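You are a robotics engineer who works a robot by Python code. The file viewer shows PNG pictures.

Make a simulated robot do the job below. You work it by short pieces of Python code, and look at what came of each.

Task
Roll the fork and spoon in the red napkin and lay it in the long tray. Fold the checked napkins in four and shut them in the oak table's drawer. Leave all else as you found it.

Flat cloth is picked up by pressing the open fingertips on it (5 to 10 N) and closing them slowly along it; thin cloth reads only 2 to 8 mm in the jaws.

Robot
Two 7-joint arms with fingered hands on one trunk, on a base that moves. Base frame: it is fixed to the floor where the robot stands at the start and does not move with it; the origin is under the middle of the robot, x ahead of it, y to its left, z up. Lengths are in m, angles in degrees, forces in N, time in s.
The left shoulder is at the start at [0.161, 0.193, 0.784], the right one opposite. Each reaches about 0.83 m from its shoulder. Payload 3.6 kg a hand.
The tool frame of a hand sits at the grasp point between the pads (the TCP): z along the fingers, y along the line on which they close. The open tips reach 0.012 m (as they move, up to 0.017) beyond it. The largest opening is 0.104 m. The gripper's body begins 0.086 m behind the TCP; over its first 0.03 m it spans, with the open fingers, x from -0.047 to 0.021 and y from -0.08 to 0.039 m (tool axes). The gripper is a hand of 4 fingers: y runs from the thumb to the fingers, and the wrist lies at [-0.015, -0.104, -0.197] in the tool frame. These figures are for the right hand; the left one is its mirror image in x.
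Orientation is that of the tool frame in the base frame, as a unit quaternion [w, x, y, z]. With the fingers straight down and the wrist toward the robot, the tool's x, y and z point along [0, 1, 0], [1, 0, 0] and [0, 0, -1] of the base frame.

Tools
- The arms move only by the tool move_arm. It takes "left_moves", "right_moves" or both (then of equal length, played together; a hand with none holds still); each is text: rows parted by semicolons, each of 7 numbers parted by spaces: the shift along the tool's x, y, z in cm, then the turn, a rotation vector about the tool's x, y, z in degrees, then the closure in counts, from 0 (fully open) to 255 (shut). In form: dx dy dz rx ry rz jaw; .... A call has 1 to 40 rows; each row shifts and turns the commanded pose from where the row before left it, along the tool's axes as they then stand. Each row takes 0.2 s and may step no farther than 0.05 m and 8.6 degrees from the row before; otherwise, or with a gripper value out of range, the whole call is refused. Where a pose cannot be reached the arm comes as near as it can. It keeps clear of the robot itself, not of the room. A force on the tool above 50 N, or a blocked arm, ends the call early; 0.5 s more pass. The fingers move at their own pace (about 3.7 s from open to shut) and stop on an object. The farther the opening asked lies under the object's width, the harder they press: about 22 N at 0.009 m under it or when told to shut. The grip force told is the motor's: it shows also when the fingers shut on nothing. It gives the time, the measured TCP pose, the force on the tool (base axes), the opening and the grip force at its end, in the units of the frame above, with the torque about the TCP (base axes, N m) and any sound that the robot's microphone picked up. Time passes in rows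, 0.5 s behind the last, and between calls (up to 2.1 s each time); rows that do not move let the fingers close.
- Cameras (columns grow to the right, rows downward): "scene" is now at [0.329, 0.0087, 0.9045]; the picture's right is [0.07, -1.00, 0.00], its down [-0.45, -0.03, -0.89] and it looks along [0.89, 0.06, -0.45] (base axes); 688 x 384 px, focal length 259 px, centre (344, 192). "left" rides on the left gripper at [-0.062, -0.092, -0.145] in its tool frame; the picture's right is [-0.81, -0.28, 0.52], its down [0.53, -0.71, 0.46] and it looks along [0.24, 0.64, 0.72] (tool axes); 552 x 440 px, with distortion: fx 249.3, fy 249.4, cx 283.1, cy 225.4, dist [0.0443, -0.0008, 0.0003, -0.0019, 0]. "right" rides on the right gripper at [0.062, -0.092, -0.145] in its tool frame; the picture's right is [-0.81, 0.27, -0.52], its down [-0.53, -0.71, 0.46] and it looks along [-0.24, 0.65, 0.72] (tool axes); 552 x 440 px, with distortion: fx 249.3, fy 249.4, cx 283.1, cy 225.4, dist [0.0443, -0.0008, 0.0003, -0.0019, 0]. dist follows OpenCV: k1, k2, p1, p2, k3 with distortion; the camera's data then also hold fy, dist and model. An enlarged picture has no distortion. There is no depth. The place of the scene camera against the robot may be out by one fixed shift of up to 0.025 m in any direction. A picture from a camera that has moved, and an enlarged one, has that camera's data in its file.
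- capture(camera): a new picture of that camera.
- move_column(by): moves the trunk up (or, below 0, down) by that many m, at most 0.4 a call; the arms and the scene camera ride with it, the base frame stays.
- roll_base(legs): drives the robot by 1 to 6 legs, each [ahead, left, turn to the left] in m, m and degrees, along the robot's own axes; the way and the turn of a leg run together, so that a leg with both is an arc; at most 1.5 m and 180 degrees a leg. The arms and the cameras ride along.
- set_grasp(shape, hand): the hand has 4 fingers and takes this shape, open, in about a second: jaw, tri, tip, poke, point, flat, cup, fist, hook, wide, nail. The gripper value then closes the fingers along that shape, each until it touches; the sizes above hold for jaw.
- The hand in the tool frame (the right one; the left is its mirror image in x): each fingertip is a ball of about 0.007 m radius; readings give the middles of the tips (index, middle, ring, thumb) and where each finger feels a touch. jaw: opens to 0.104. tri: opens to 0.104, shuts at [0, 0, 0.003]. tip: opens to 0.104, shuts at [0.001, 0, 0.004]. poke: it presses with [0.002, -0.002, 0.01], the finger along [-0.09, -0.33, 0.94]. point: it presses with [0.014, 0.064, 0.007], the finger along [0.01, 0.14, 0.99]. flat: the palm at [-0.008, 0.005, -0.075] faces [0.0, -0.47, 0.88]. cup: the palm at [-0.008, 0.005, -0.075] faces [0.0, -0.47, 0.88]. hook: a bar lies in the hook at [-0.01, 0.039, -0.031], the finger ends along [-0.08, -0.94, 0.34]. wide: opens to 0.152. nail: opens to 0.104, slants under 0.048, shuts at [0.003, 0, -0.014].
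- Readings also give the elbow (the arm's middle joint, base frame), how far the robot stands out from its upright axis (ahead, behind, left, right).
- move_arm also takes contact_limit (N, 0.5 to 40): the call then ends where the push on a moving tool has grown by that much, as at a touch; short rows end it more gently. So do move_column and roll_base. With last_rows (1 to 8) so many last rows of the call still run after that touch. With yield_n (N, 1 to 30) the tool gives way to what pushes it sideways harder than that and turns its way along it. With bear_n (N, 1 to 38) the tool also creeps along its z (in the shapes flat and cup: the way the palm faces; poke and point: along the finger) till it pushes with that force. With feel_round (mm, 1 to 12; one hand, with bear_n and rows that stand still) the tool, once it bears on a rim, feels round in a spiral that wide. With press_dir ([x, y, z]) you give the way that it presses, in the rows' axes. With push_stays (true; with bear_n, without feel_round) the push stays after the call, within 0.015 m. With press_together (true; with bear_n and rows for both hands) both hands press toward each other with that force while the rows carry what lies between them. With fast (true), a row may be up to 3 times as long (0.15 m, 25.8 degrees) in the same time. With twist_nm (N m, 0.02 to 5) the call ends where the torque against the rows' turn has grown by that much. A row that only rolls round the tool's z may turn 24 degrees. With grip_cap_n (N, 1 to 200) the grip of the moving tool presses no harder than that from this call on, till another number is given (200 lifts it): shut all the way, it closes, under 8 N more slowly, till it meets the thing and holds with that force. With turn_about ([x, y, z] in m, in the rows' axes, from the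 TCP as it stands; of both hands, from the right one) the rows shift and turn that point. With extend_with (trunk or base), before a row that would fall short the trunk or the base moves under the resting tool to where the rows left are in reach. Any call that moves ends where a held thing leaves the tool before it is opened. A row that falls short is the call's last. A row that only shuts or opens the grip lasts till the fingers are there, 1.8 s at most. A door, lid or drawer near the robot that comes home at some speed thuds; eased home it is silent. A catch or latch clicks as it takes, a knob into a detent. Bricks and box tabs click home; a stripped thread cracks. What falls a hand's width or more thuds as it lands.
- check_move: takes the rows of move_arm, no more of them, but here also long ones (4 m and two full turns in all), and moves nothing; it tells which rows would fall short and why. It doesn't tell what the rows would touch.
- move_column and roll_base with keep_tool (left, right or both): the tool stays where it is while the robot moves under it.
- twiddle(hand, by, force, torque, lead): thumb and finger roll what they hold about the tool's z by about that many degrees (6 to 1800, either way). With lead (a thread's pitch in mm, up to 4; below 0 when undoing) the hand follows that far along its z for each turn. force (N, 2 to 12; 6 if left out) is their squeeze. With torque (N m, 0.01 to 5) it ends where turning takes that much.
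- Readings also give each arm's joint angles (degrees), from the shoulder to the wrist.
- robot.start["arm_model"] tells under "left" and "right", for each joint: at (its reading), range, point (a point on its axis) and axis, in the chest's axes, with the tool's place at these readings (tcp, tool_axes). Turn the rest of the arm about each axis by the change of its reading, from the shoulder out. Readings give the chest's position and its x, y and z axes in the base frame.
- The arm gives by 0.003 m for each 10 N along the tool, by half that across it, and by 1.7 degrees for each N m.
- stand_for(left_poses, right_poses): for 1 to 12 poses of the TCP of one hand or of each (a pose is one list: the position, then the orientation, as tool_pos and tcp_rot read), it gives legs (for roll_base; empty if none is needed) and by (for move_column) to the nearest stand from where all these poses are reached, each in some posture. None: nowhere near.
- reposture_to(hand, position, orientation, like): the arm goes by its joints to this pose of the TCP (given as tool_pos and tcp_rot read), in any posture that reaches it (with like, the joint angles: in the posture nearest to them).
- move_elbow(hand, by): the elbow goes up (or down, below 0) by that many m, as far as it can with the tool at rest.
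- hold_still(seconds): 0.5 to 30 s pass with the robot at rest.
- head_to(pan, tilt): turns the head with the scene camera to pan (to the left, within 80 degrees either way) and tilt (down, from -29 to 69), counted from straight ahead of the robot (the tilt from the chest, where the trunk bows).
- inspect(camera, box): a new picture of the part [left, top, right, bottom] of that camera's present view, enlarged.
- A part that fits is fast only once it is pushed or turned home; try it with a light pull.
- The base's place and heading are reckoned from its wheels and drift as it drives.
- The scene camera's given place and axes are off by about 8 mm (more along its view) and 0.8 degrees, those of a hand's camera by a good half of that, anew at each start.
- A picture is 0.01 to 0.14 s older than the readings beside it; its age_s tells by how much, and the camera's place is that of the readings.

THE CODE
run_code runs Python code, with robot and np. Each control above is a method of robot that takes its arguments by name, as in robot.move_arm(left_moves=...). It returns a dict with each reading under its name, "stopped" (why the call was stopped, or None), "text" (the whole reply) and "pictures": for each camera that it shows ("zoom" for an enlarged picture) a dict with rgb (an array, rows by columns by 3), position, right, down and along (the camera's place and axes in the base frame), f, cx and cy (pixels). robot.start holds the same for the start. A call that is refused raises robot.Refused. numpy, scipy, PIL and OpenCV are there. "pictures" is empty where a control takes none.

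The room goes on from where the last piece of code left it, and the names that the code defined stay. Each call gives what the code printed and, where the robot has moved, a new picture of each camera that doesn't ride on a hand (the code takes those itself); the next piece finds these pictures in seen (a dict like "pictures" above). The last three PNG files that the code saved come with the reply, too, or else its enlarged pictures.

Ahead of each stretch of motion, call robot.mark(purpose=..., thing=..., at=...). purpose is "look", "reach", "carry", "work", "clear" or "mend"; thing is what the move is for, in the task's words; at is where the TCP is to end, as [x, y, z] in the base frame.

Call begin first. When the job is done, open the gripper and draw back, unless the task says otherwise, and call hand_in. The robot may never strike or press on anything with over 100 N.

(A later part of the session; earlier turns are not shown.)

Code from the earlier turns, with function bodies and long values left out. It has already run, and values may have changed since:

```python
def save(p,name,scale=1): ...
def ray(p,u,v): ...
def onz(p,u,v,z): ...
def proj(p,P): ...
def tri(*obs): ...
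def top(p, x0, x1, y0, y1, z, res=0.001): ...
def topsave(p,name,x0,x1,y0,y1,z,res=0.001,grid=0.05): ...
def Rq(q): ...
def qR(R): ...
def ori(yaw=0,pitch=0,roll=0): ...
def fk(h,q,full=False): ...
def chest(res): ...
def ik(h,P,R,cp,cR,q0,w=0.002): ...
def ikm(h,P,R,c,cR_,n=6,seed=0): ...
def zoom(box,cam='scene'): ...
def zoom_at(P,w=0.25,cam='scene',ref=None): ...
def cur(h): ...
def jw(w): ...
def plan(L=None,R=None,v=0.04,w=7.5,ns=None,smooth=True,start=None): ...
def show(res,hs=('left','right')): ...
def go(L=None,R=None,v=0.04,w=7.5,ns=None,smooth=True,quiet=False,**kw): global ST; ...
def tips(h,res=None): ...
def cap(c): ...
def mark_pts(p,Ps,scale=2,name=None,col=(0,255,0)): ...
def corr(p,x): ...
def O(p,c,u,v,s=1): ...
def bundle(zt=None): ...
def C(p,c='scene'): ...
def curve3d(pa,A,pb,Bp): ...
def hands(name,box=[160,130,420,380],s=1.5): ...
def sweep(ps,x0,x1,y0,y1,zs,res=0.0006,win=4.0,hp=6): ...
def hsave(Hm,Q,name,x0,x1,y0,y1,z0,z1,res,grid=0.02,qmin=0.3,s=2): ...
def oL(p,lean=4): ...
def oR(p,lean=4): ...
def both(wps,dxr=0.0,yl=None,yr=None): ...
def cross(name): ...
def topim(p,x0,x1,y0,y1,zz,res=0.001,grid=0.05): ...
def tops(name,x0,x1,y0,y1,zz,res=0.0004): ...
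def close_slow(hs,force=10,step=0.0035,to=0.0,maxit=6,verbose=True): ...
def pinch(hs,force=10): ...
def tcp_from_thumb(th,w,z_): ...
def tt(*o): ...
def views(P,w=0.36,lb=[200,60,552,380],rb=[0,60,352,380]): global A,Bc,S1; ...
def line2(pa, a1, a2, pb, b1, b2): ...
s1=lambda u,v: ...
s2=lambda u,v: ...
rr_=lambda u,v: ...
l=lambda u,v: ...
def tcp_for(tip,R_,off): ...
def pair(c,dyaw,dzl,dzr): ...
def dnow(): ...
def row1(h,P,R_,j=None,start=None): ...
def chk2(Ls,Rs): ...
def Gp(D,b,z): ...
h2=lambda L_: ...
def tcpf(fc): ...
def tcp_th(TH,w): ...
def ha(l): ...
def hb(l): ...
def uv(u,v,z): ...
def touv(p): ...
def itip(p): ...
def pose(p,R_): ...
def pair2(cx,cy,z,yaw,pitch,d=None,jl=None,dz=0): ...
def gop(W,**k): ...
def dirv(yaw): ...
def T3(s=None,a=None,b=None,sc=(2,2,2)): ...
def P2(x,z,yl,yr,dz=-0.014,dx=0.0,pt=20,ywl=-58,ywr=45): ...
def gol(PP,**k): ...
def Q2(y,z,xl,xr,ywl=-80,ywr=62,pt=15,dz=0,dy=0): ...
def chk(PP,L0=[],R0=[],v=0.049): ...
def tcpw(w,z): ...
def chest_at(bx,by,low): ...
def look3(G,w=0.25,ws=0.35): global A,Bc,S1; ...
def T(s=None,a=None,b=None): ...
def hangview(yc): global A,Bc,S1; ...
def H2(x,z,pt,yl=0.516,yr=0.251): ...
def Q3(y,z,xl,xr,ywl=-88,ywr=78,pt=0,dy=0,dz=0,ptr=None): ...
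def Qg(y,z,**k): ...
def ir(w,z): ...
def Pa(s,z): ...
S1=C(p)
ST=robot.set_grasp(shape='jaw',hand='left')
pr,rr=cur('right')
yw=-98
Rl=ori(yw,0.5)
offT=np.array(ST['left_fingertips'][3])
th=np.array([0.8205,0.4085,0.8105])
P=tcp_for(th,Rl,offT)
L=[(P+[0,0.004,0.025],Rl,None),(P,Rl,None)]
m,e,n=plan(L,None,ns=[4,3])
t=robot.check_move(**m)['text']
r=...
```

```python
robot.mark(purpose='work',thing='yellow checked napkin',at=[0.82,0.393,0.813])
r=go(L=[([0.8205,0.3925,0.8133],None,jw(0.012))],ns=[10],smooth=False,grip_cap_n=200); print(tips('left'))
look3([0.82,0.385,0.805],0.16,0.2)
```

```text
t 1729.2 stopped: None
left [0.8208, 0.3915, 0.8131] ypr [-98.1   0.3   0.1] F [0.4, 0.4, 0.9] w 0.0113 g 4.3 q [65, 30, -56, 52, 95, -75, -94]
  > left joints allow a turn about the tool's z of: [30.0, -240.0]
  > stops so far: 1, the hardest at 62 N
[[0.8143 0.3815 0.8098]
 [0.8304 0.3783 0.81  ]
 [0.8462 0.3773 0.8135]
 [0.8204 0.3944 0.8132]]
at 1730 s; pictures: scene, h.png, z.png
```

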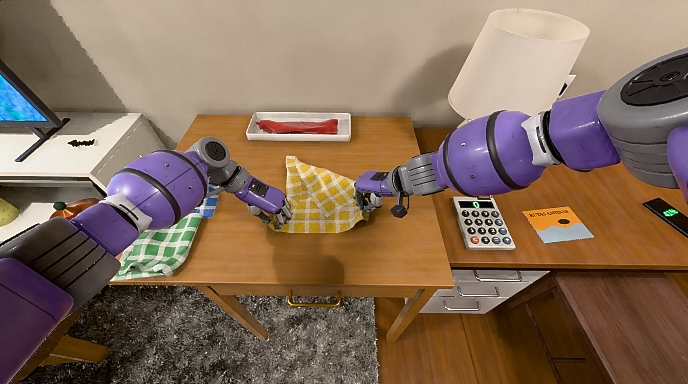

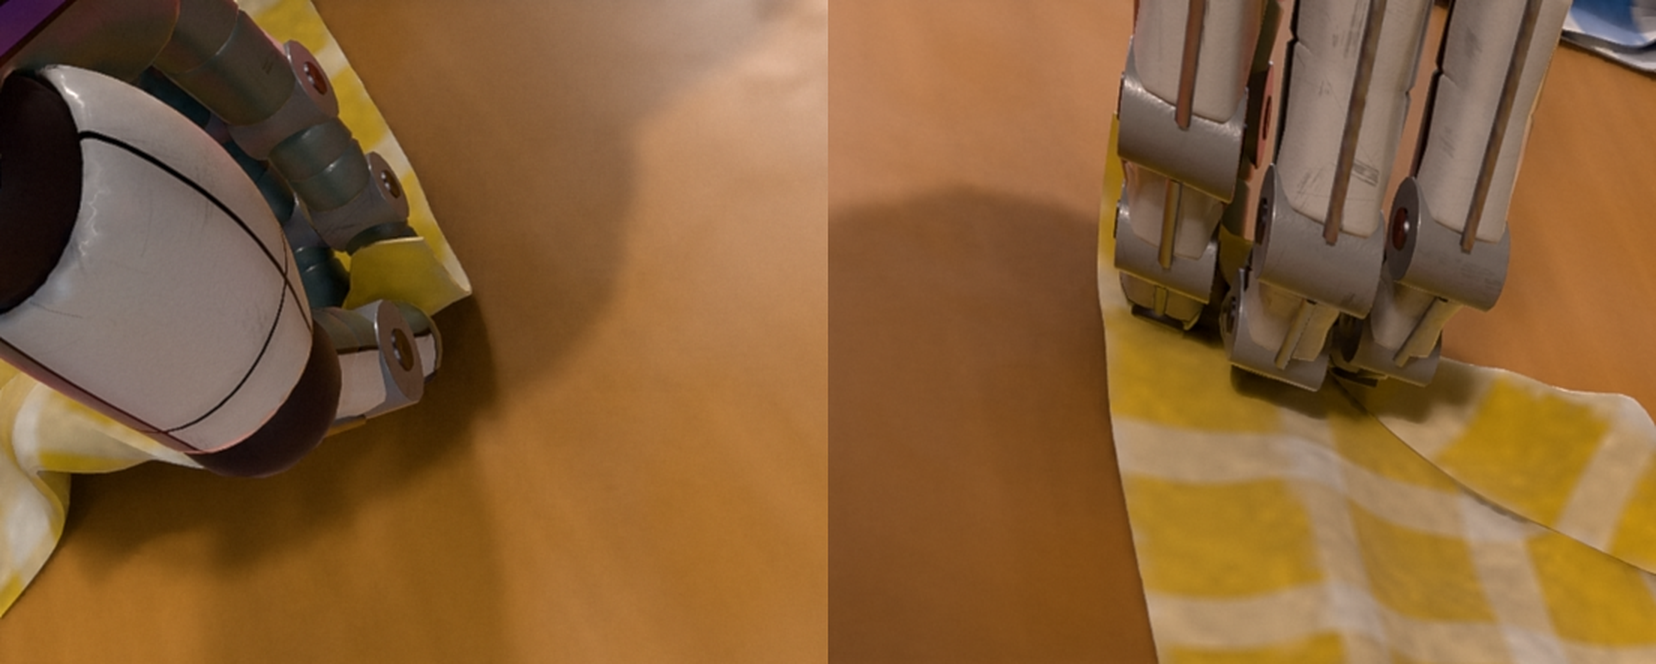

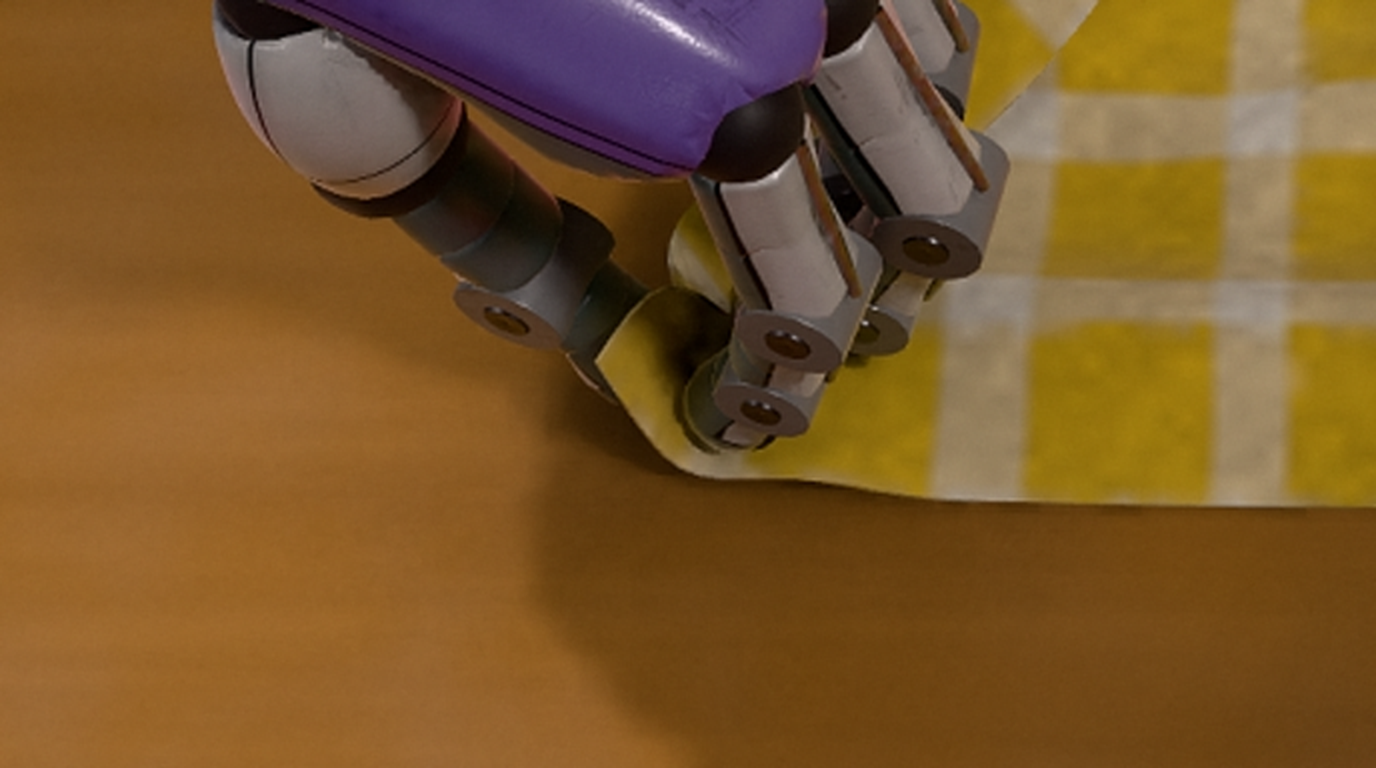

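```python
r=go(L=[(None,None,255),(None,None)],ns=[1,2],smooth=False); print(ST['left_fingertips'])
pl,rl=cur('left')
if ST['left_gripper_width']>0.0012:
    r=go(L=[([pl[0],pl[1]-0.002,0.826],None)],ns=[4],grip_cap_n=20,smooth=False); print(ST['left_fingertips'])
look3([0.82,0.385,0.81],0.16,0.2)
```

```text
t 1731.0 stopped: None
left [0.8207, 0.3916, 0.8129] ypr [-98.1   0.3   0.1] F [0.1, 0.6, 0.7] w 0.0041 g 22.2 q [65, 30, -56, 52, 95, -75, -94]
  > left_mean force: [0.28, 0.6, 0.74]
  > right_mean force: [0.01, -0.96, 0.16]
  > left joints allow a turn about the tool's z of: [30.0, -240.0]
  > stops so far: 1, the hardest at 62 N
[[-0.0039, 0.0081, 0.0024], [0.0101, 0.0074, 0.0029], [0.0273, 0.0039, -0.0009], [0.0003, -0.002, -0.0005]]
t 1732.2 stopped: None
left [0.8205, 0.3899, 0.8263] ypr [-98.1   0.3   0.1] F [0.1, 0.5, 0.5] w 0.0029 g 20.0 q [65, 32, -55, 55, 95, -76, -91]
  > left joints allow a turn about the tool's z of: [30.0, -240.0]
  > stops so far: 1, the hardest at 62 N
[[-0.0063, 0.0079, 0.0042], [0.0101, 0.0074, 0.0029], [0.0262, 0.0041, 0.0004], [-0.0017, -0.0008, -0.0003]]
at 1732 s; pictures: scene, h.png, z.png
```

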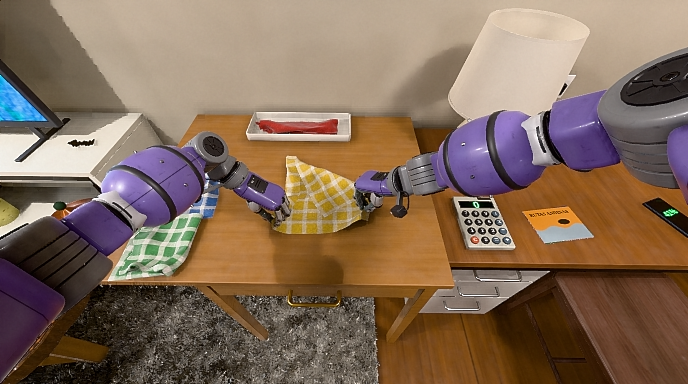

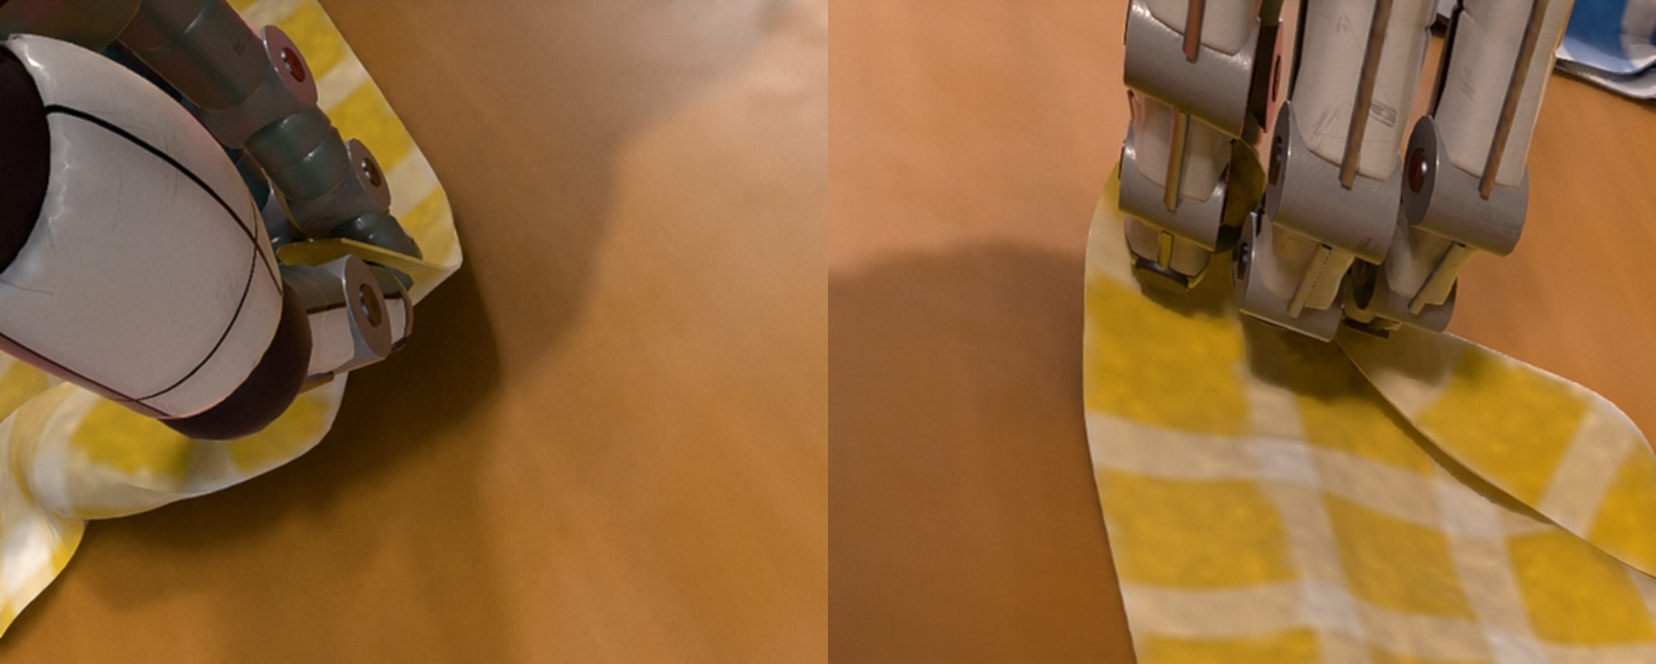

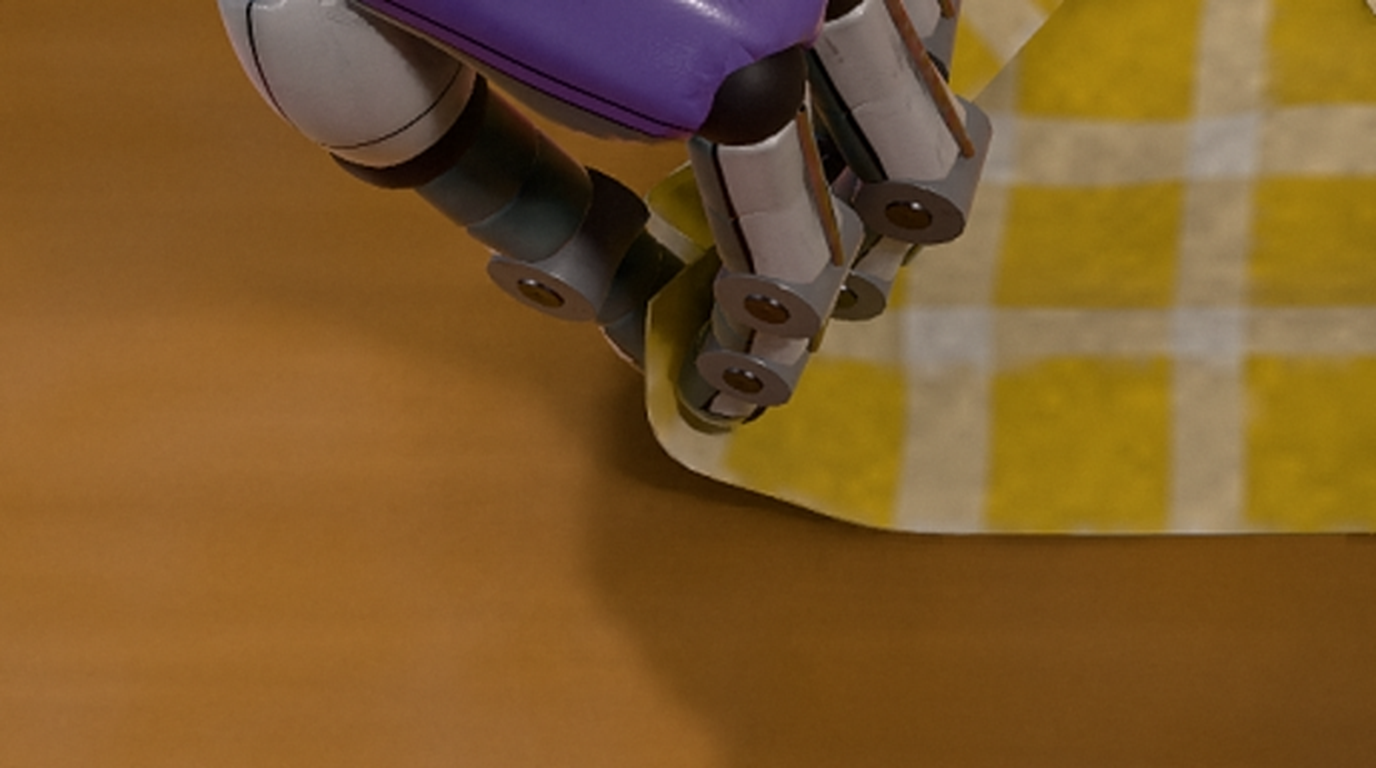

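```python
def Py(x,z,yl=0.392,yr=0.153,dz=-0.008,pt=20,ywl=-62,ywr=45,dx=0.0): return P2(x,z,yl,yr,dz=dz,dx=dx,pt=pt,ywl=ywl,ywr=ywr)
PP=[Py(0.83,0.88,yr=0.155,pt=6,ywl=-85,ywr=50,dx=0.02),Py(0.85,1.0,pt=14,ywl=-70,ywr=47,dx=0.005),Py(0.83,1.125)]
robot.mark(purpose='work',thing='yellow checked napkin',at=[0.83,0.392,1.125])
r=gol(PP,ns=[4,6,7]); print(ST['left_fingertips'],ST['right_fingertips'])
hangview(0.27)
```

```text
t 1736.2 stopped: None
left [0.8319, 0.3928, 1.1247] ypr [-62.1  20.1  -0.3] F [0.3, 0.5, 0.4] w 0.0027 g 20.6 q [71, 58, -40, 98, 105, -62, -35]
right [0.8292, 0.1522, 1.117] ypr [44.9 20.2  0.1] F [-0.1, -0.9, 0.1] w 0.0066 g 20.1 q [141, 46, -133, 118, 47, -16, 65]
  > left joints allow a turn about the tool's z of: [140.0, -190.0]
  > right joints allow a turn about the tool's z of: [140.0, -10.0]
  > stops so far: 1, the hardest at 62 N
[[-0.0063, 0.0079, 0.0042], [0.0101, 0.0074, 0.0029], [0.0262, 0.0041, 0.0004], [-0.0017, -0.0008, -0.0003]] [[0.0065, 0.0097, 0.0025], [-0.0101, 0.0091, 0.0032], [-0.028, 0.0053, -0.0008], [0.0005, -0.0031, -0.0001]]
at 1737 s; pictures: scene, z.png, h.png
```

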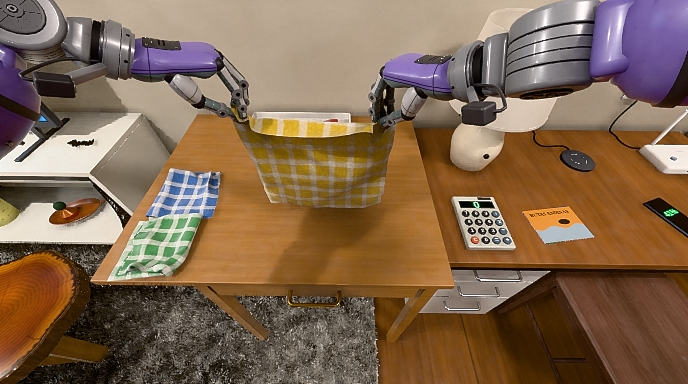

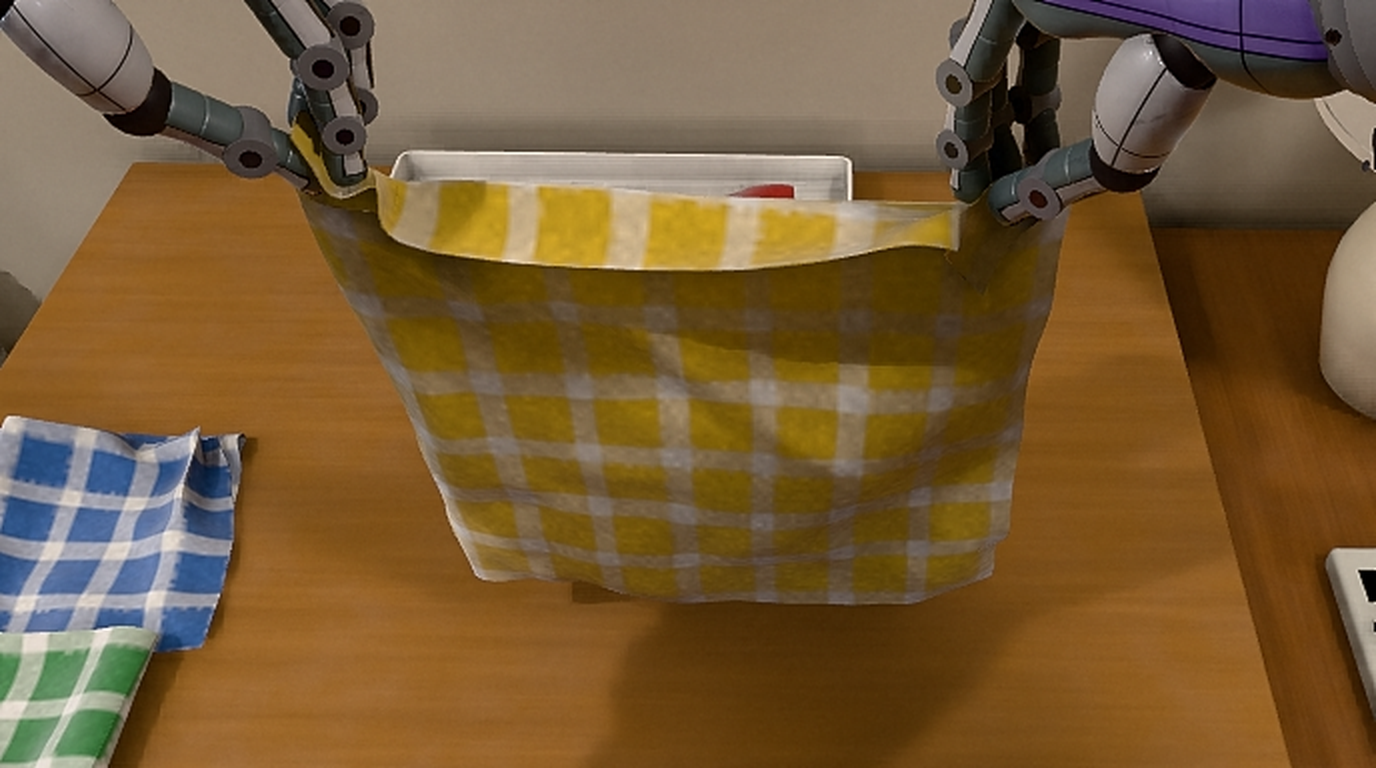

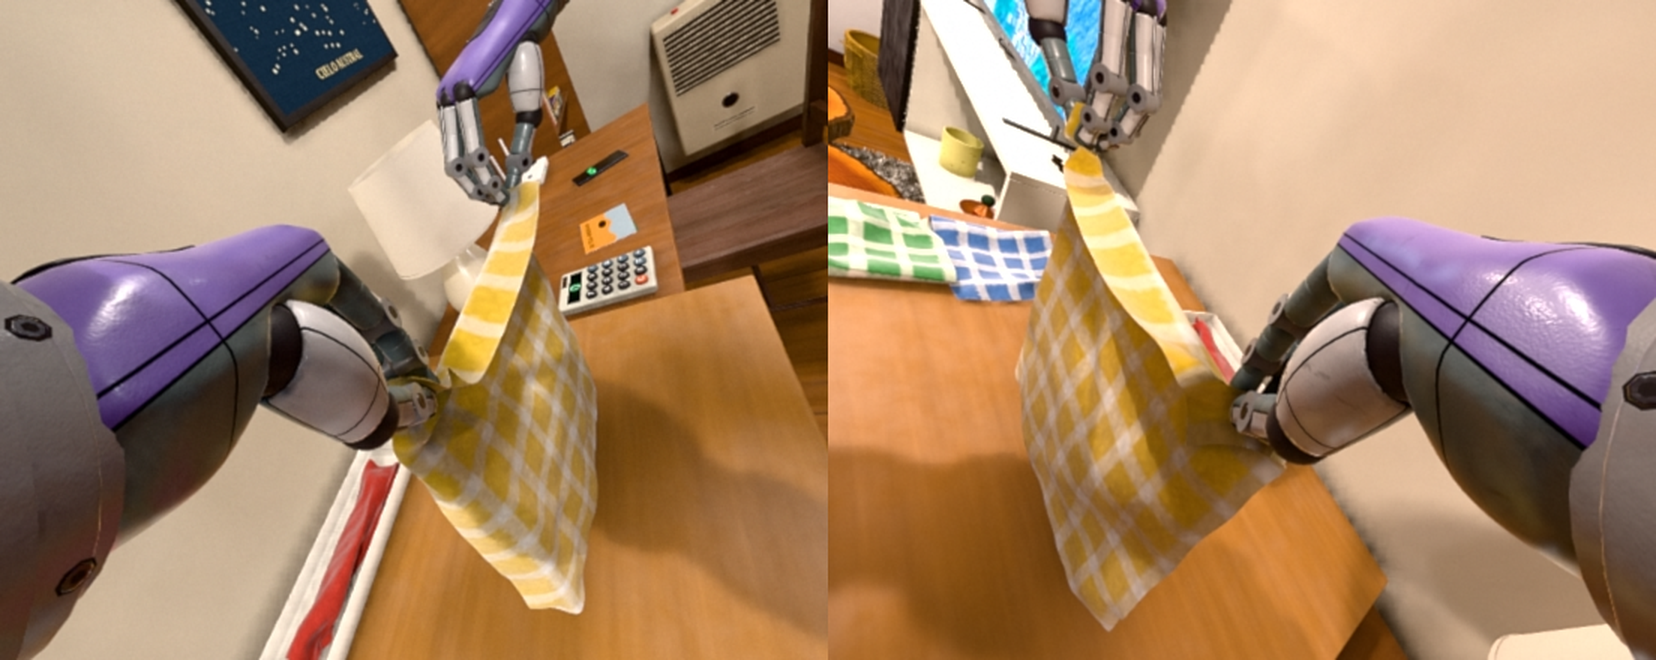

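```python
print('BL',T(s=(478,578),a=(580,612)),'BR',T(s=(993,573),b=(1110,631)),'mid',T(s=(690,602),a=(597,480)))
for k in [dict(),dict(ywr=58,ywl=-68),dict(ywr=65,ywl=-72,pt=12)]:
    PP=[Py(0.74,1.135,**k),Py(0.655,1.125,**k),Py(0.64,1.075,**k),Py(0.655,1.045,**k),Py(0.72,1.038,**k),Py(0.79,1.018),Py(0.86,0.985),Py(0.91,0.945)]
    m,e,n=plan([p[0] for p in PP],[p[1] for p in PP],ns=[4,4,3,2,4,4,4,3]); print(k,robot.check_move(**m)['text'].split('\nleft fing')[0][:500])
```

```text
BL ([0.8627, 0.3996, 0.8477], [0.0011, 0.0011]) BR ([0.866, 0.123, 0.8501], [0.0003, 0.0003]) mid ([0.8482, 0.2843, 0.8478], [0.0013, 0.0013])
{} right hand would fall short: row 6, 7, 8, 9, 10 (row 6: joint 4 at its end (1 is at the shoulder); short by 0.02 m and 0.0 degrees; another posture of the arm reaches the last pose; with extend_with the robot looks for a place from which the rows are in reach)
{'ywr': 58, 'ywl': -68} right hand would fall short: row 7, 8, 9, 10 (row 7: joint 4 at its end (1 is at the shoulder); short by 0.011 m and 0.0 degrees; another posture of the arm reaches the last pose; with extend_with the robot looks for a place from which the rows are in reach)
{'ywr': 65, 'ywl': -72, 'pt': 12} right hand would fall short: row 9, 10 (row 9: joint 4 at its end (1 is at the shoulder); short by 0.004 m and 0.0 degrees; another posture of the arm reaches the last pose; with extend_with the robot looks for a place from which the rows are in reach)
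at 1738 s; pictures: scene
```

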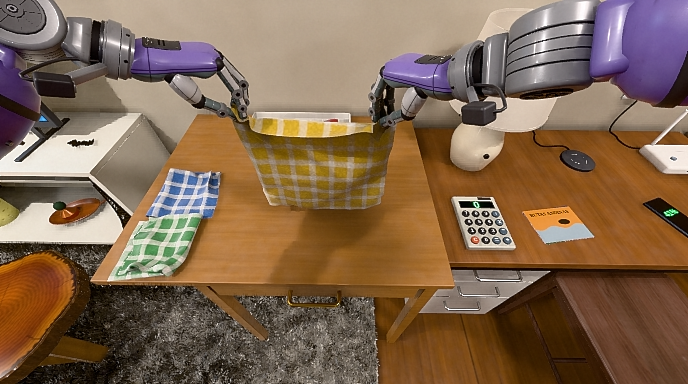

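```python
robot.mark(purpose='carry',thing='yellow checked napkin',at=[0.63,0.392,1.04])
ST=robot.roll_base(legs=[[-0.06,0,0]]); show(ST,['left','right'])
k=dict(ywr=55,ywl=-66,pt=15,dz=-0.004)
P1=[Py(0.70,1.128,**k),Py(0.635,1.115,**k),Py(0.622,1.07,**k),Py(0.632,1.035,**k)]
P2_=[Py(0.70,1.028,**k),Py(0.775,1.008,dz=-0.004),Py(0.845,0.975,dz=-0.004),Py(0.895,0.938,dz=-0.004)]
m,e,n=plan([p[0] for p in P1+P2_],[p[1] for p in P1+P2_],ns=[3,3,3,2,4,4,4,3]); t=robot.check_move(**m)['text']; print(t.split('\nleft fing')[0][:500])
if 'every row' in t[:30]:
    r=gol(P1,ns=[4,4,4,3]); print(ST['left_fingertips'],ST['right_fingertips'])
    look3([0.66,0.27,0.82],0.45,0.55)
```

```text
t 1739.6 stopped: None
left [0.7724, 0.3923, 1.1243] ypr [-62.1  20.1  -0.3] F [0.4, 0.7, 0.3] w 0.0027 g 20.2 q [71, 58, -39, 98, 105, -62, -35]
right [0.77, 0.1517, 1.1165] ypr [44.9 20.1  0.1] F [0.1, -0.8, 0.2] w 0.0066 g 19.9 q [141, 46, -133, 118, 47, -16, 65]
  > stops so far: 1, the hardest at 62 N
every row is in reach
t 1743.3 stopped: None
left [0.6306, 0.3916, 1.035] ypr [-65.8  14.8  -0. ] F [0.5, 0.4, 0.8] w 0.0027 g 19.9 q [48, 81, -41, 126, 108, -41, -39]
right [0.6311, 0.1529, 1.0307] ypr [55.2 15.3 -0.1] F [0.0, -0.9, 0.2] w 0.0066 g 20.0 q [118, 60, -121, 139, 35, -29, 55]
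  > left joints allow a turn about the tool's z of: [180.0, -20.0]
  > right joints allow a turn about the tool's z of: [10.0, -20.0]
  > stops so far: 1, the hardest at 62 N
[[-0.0063, 0.0079, 0.0042], [0.0101, 0.0074, 0.0029], [0.0262, 0.0041, 0.0004], [-0.0017, -0.0008, -0.0003]] [[0.0065, 0.0097, 0.0025], [-0.0101, 0.0091, 0.0032], [-0.028, 0.0053, -0.0008], [0.0005, -0.0031, -0.0001]]
at 1744 s; pictures: scene, h.png, z.png
```

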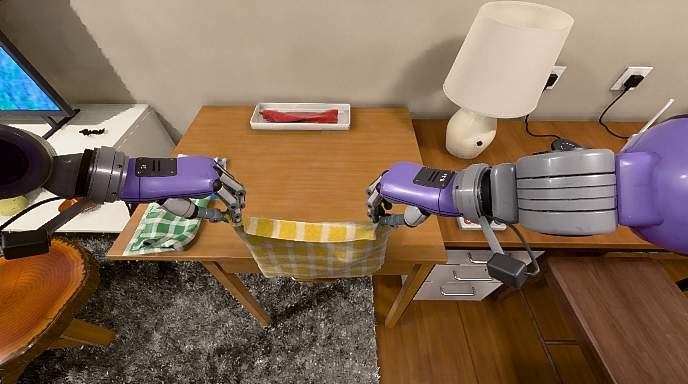

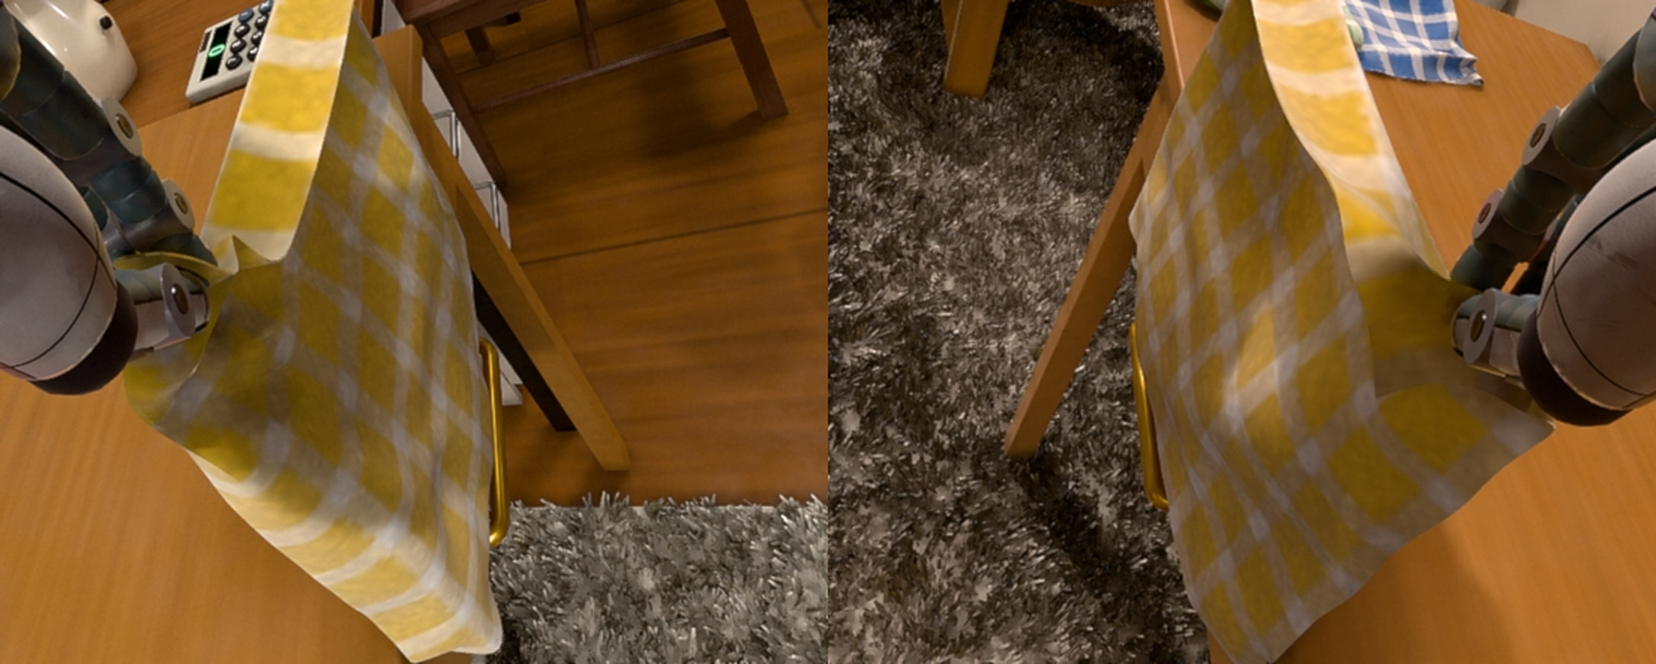

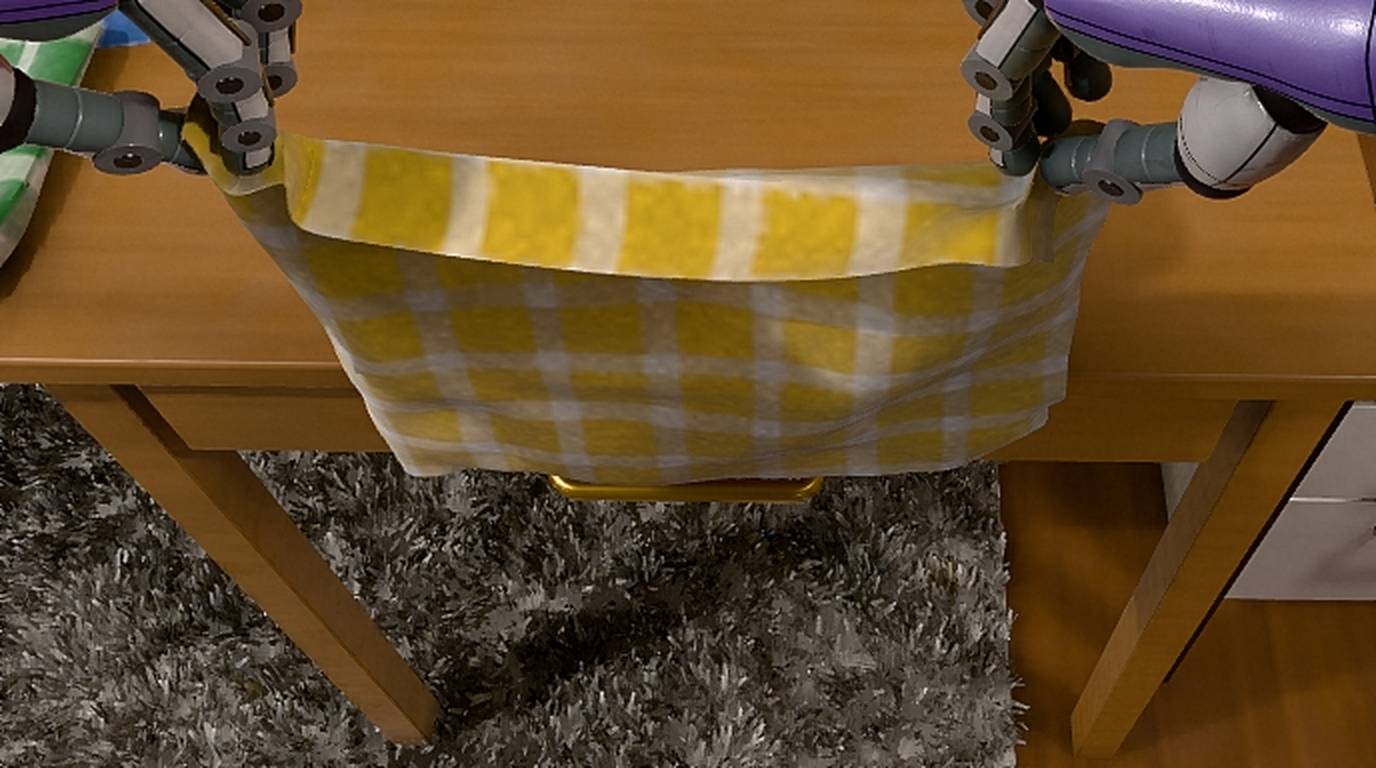

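```python
robot.mark(purpose='work',thing='yellow checked napkin',at=[0.895,0.392,0.938])
r=gol(P2_[:3],ns=[6,5,5]); print(ST['left_fingertips'],ST['right_fingertips'])
look3([0.76,0.27,0.82],0.45,0.5)
```

```text
t 1748.2 stopped: None
left [0.8459, 0.3925, 0.9762] ypr [-62.3  19.9  -0.1] F [0.3, 0.7, 0.7] w 0.0027 g 20.2 q [66, 42, -44, 69, 104, -59, -61]
right [0.8448, 0.1528, 0.971] ypr [44.6 19.9  0.1] F [0.0, -1.0, 0.0] w 0.0064 g 19.6 q [107, 39, -117, 92, 38, -9, 55]
  > left joints allow a turn about the tool's z of: [50.0, -210.0]
  > right joints allow a turn about the tool's z of: [200.0, -100.0]
  > stops so far: 1, the hardest at 62 N
[[-0.0063, 0.0079, 0.0042], [0.0101, 0.0074, 0.0029], [0.0262, 0.0041, 0.0004], [-0.0017, -0.0008, -0.0003]] [[0.0065, 0.0097, 0.0025], [-0.0101, 0.0091, 0.0032], [-0.028, 0.0053, -0.0008], [0.0005, -0.0031, -0.0001]]
at 1748 s; pictures: scene, h.png, z.png
```

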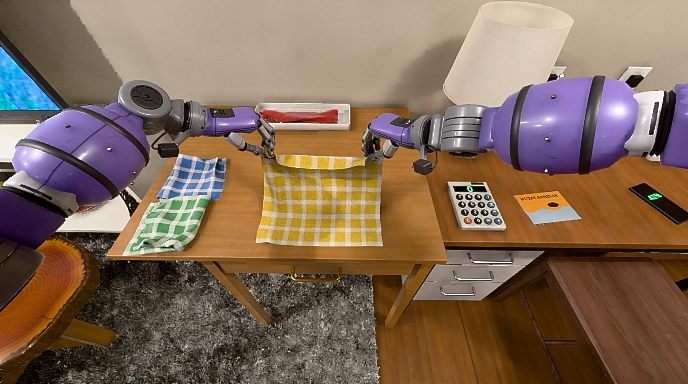

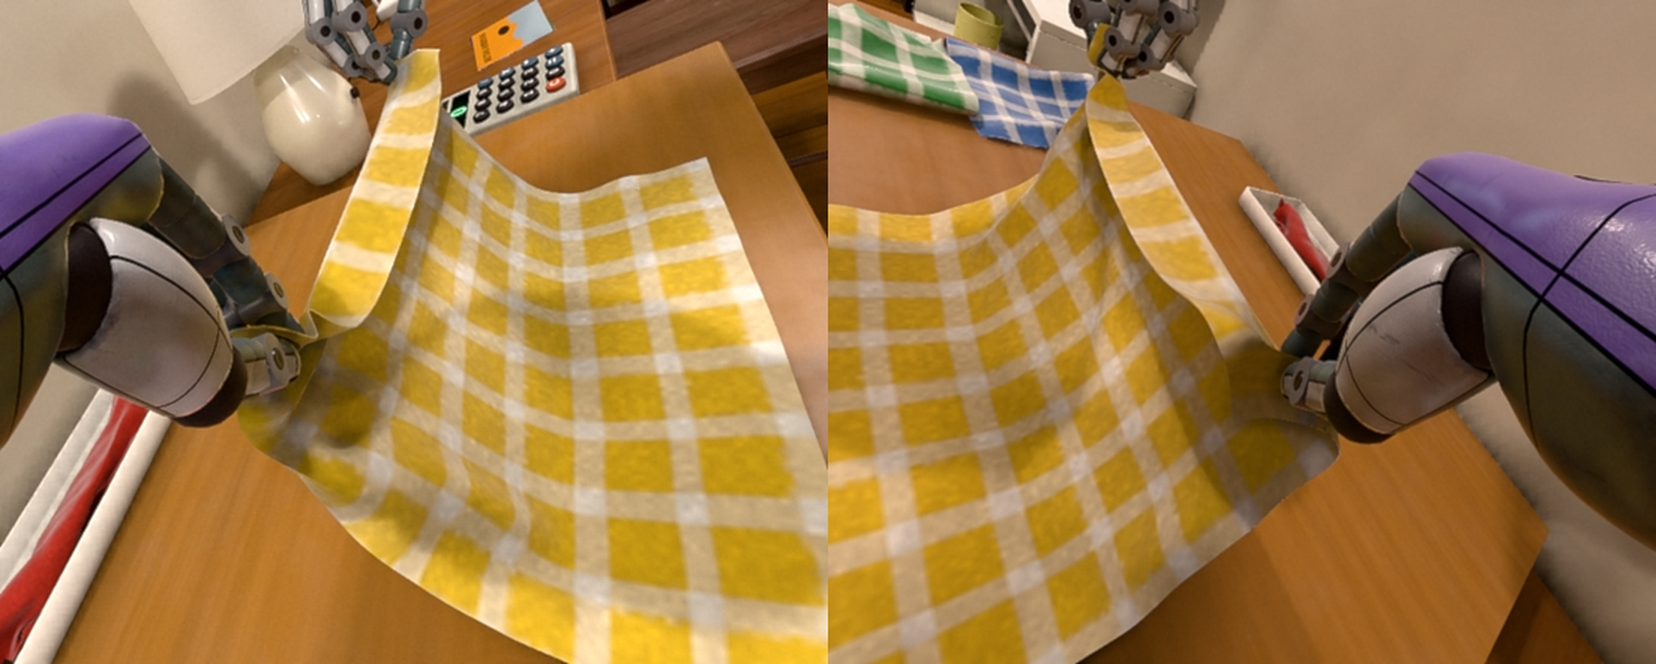

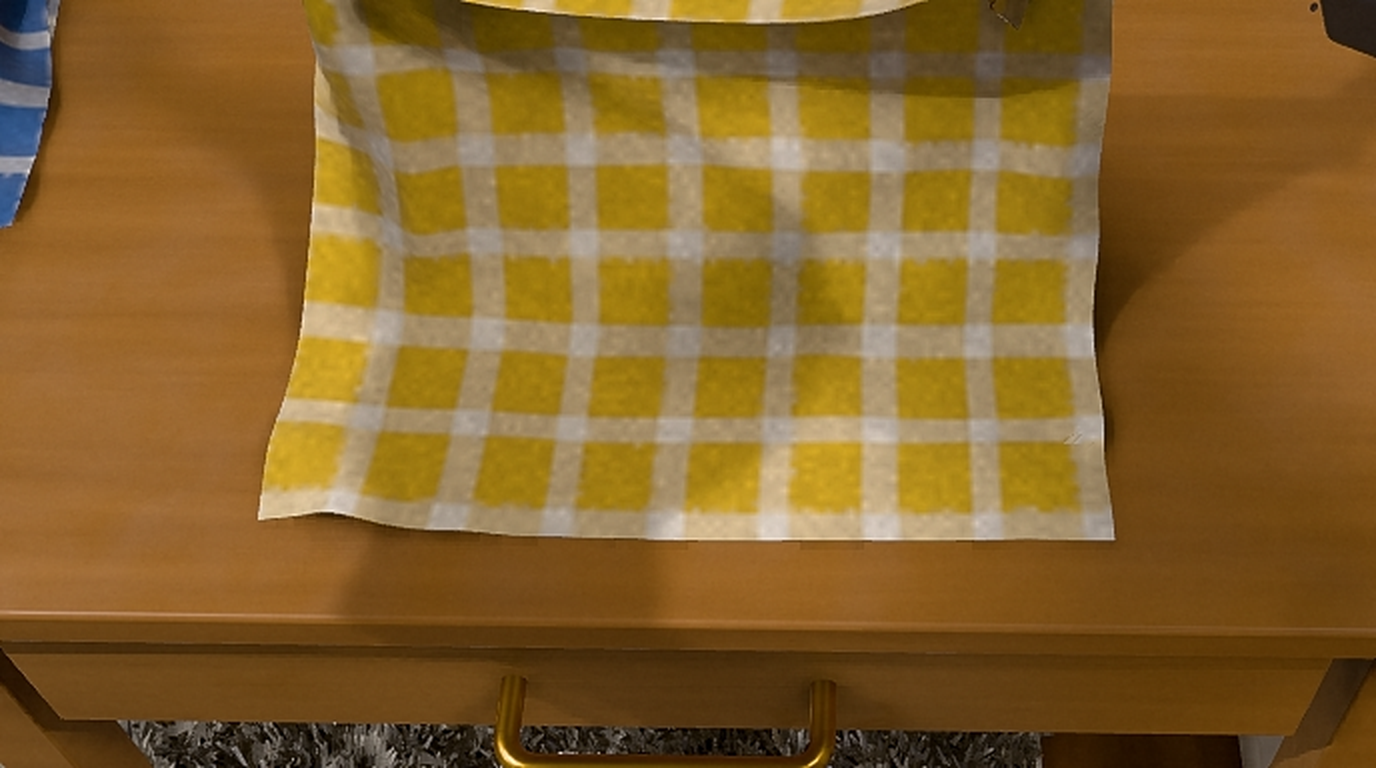

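```python
robot.mark(purpose='work',thing='yellow checked napkin',at=[0.765,0.392,0.85])
r=gol([Py(0.895,0.938,dz=-0.004),Py(0.89,0.922,dz=-0.004)],ns=[4,2],quiet=True)
p=zoom_at([0.78,0.27,0.81],0.45); S1=C(p); topsave(S1,'t0.png',0.68,0.92,0.08,0.46,0.803,res=0.0005,grid=0.02)
r=gol([Py(0.845,0.912,dz=-0.003),Py(0.80,0.885,dz=-0.002,pt=16),Py(0.775,0.858,dz=0,pt=12)],ns=[3,4,3]); print(ST['left_fingertips'],ST['right_fingertips'])
look3([0.77,0.27,0.82],0.4,0.45)
```

```text
t 1752.5 stopped: None
left [0.7744, 0.3923, 0.8584] ypr [-62.   11.9  -0. ] F [0.5, 0.4, 0.9] w 0.0027 g 20.3 q [53, 45, -48, 78, 97, -48, -59]
right [0.7745, 0.1539, 0.8577] ypr [45.  11.8 -0.2] F [-0.3, -0.8, 0.4] w 0.0064 g 20.0 q [87, 40, -108, 94, 28, -19, 52]
  > left joints allow a turn about the tool's z of: [120.0, -20.0]
  > right joints allow a turn about the tool's z of: [200.0, -310.0]
  > stops so far: 1, the hardest at 62 N
[[-0.0063, 0.0079, 0.0042], [0.0101, 0.0074, 0.0029], [0.0262, 0.0041, 0.0004], [-0.0017, -0.0008, -0.0003]] [[0.0065, 0.0097, 0.0025], [-0.0101, 0.0091, 0.0032], [-0.028, 0.0053, -0.0008], [0.0005, -0.0031, -0.0001]]
at 1753 s; pictures: scene, t0.png, h.png, z.png
```

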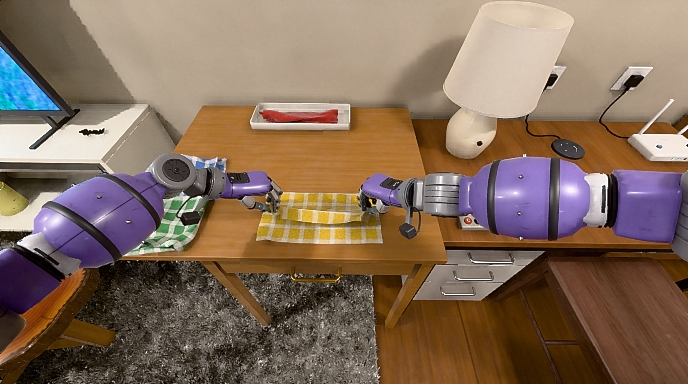

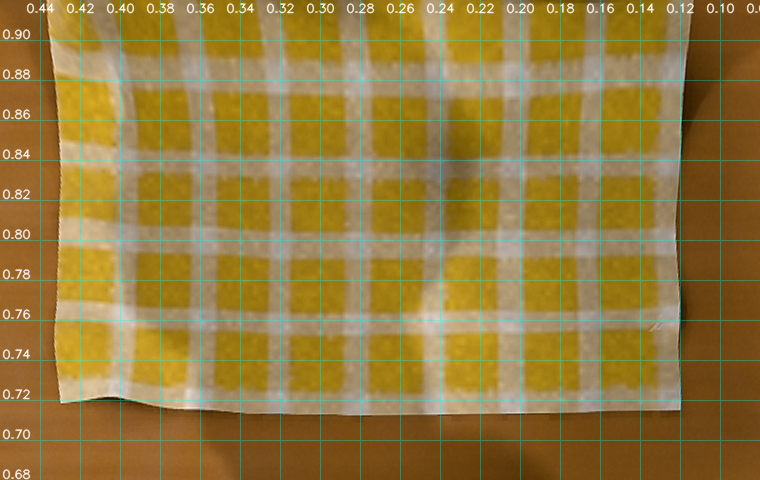

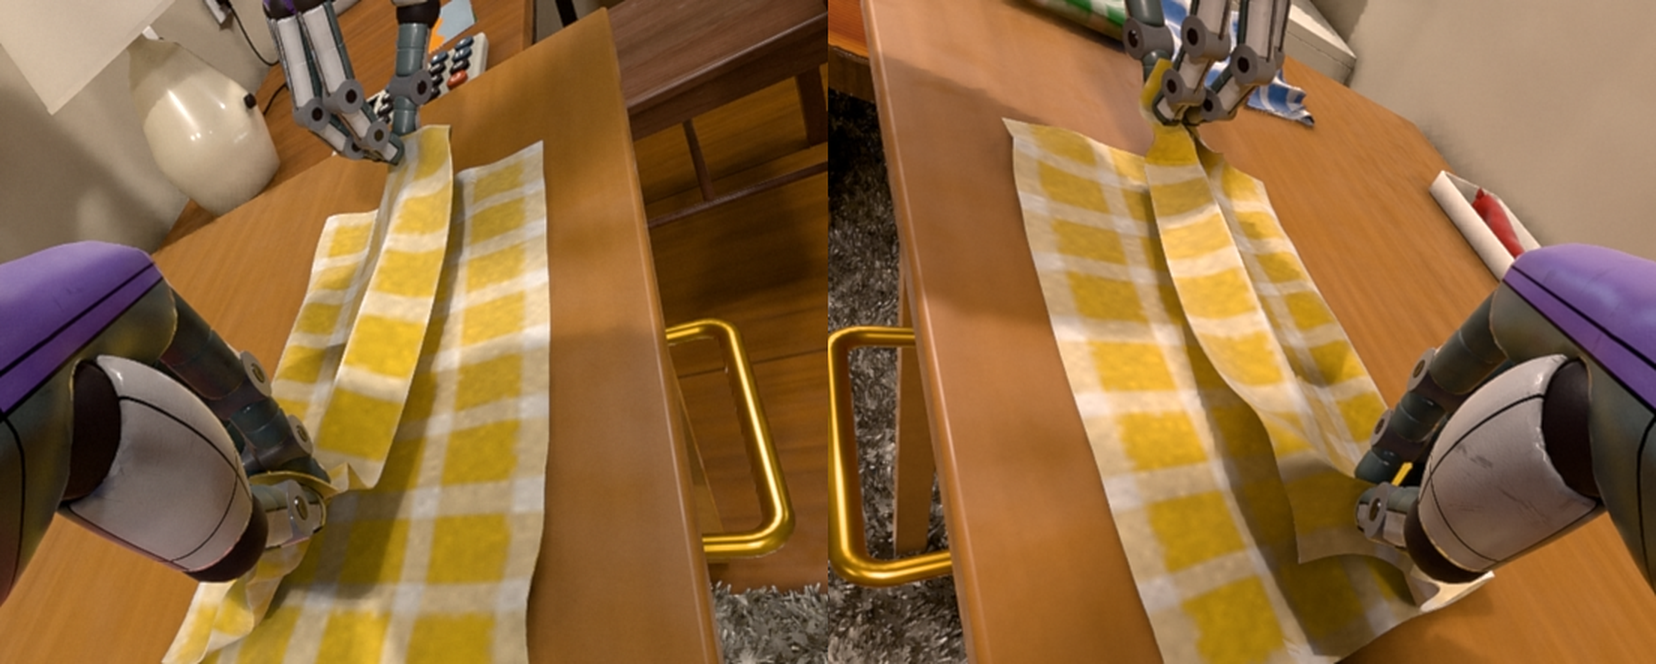

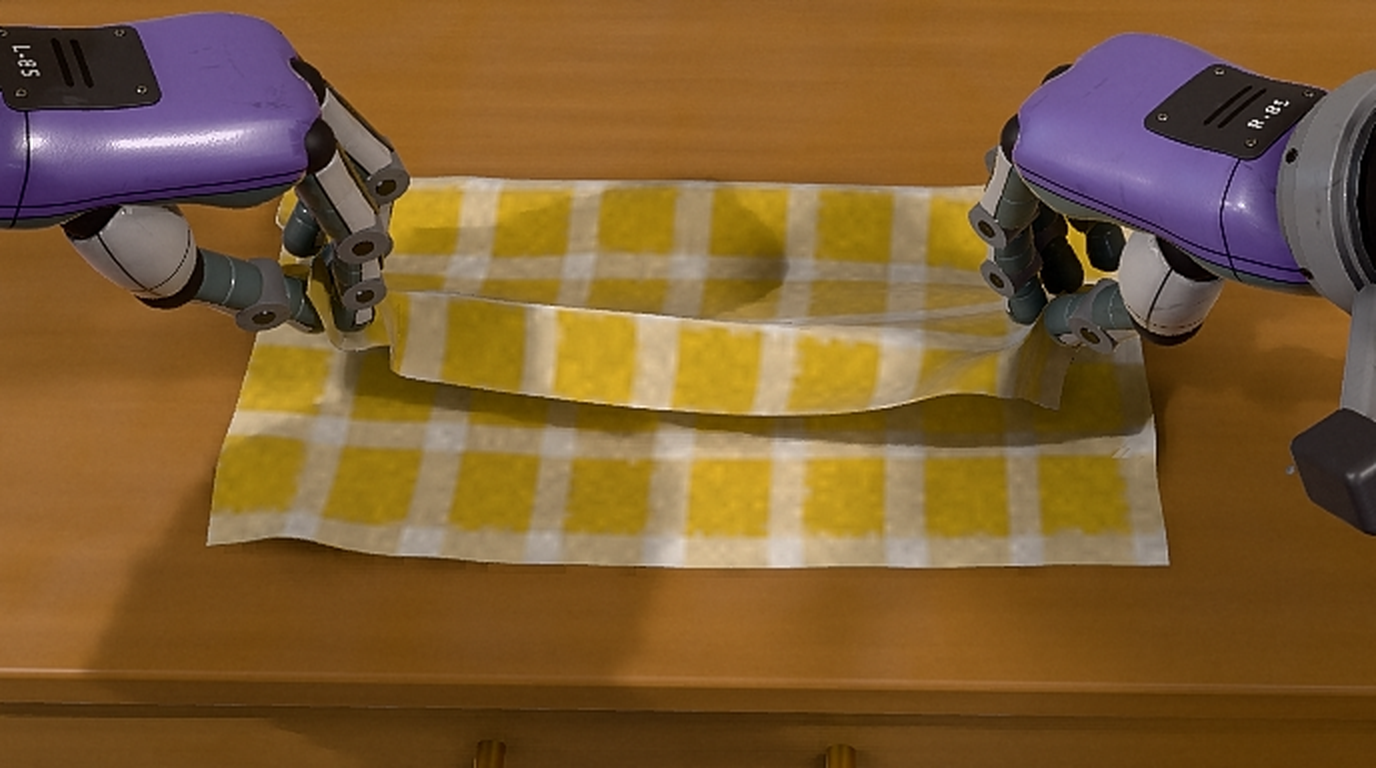

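```python
print('strip mid',T(s=(772,415),a=(432,312),b=(1183,318)), T(s=(772,415),a=(432,312)),T(s=(655,410),a=(408,395)))
print('strip ridge',T(s=(655,316),a=(335,375)))
print('R corner',T(s=(1058,408),b=(1299,562)))
print('fold',onz(S1,700/2,180/2,0.812))
print('L strip',T(s=(397,372),a=(378,482)))
```

```text
strip mid ([0.7583, 0.2598, 0.8213], [0.012, 0.0073, 0.0094]) ([0.7693, 0.2489, 0.8049], [0.0006, 0.0006]) ([0.7816, 0.2906, 0.7915], [0.0024, 0.0024])
strip ridge ([0.8063, 0.2911, 0.8166], [0.0046, 0.0046])
R corner ([0.7623, 0.1538, 0.8196], [0.0005, 0.0005])
fold [0.8651 0.2792 0.812 ]
L strip ([0.7634, 0.3694, 0.8343], [0.0011, 0.0011])
at 1753 s; pictures: none, as the robot has not moved
```

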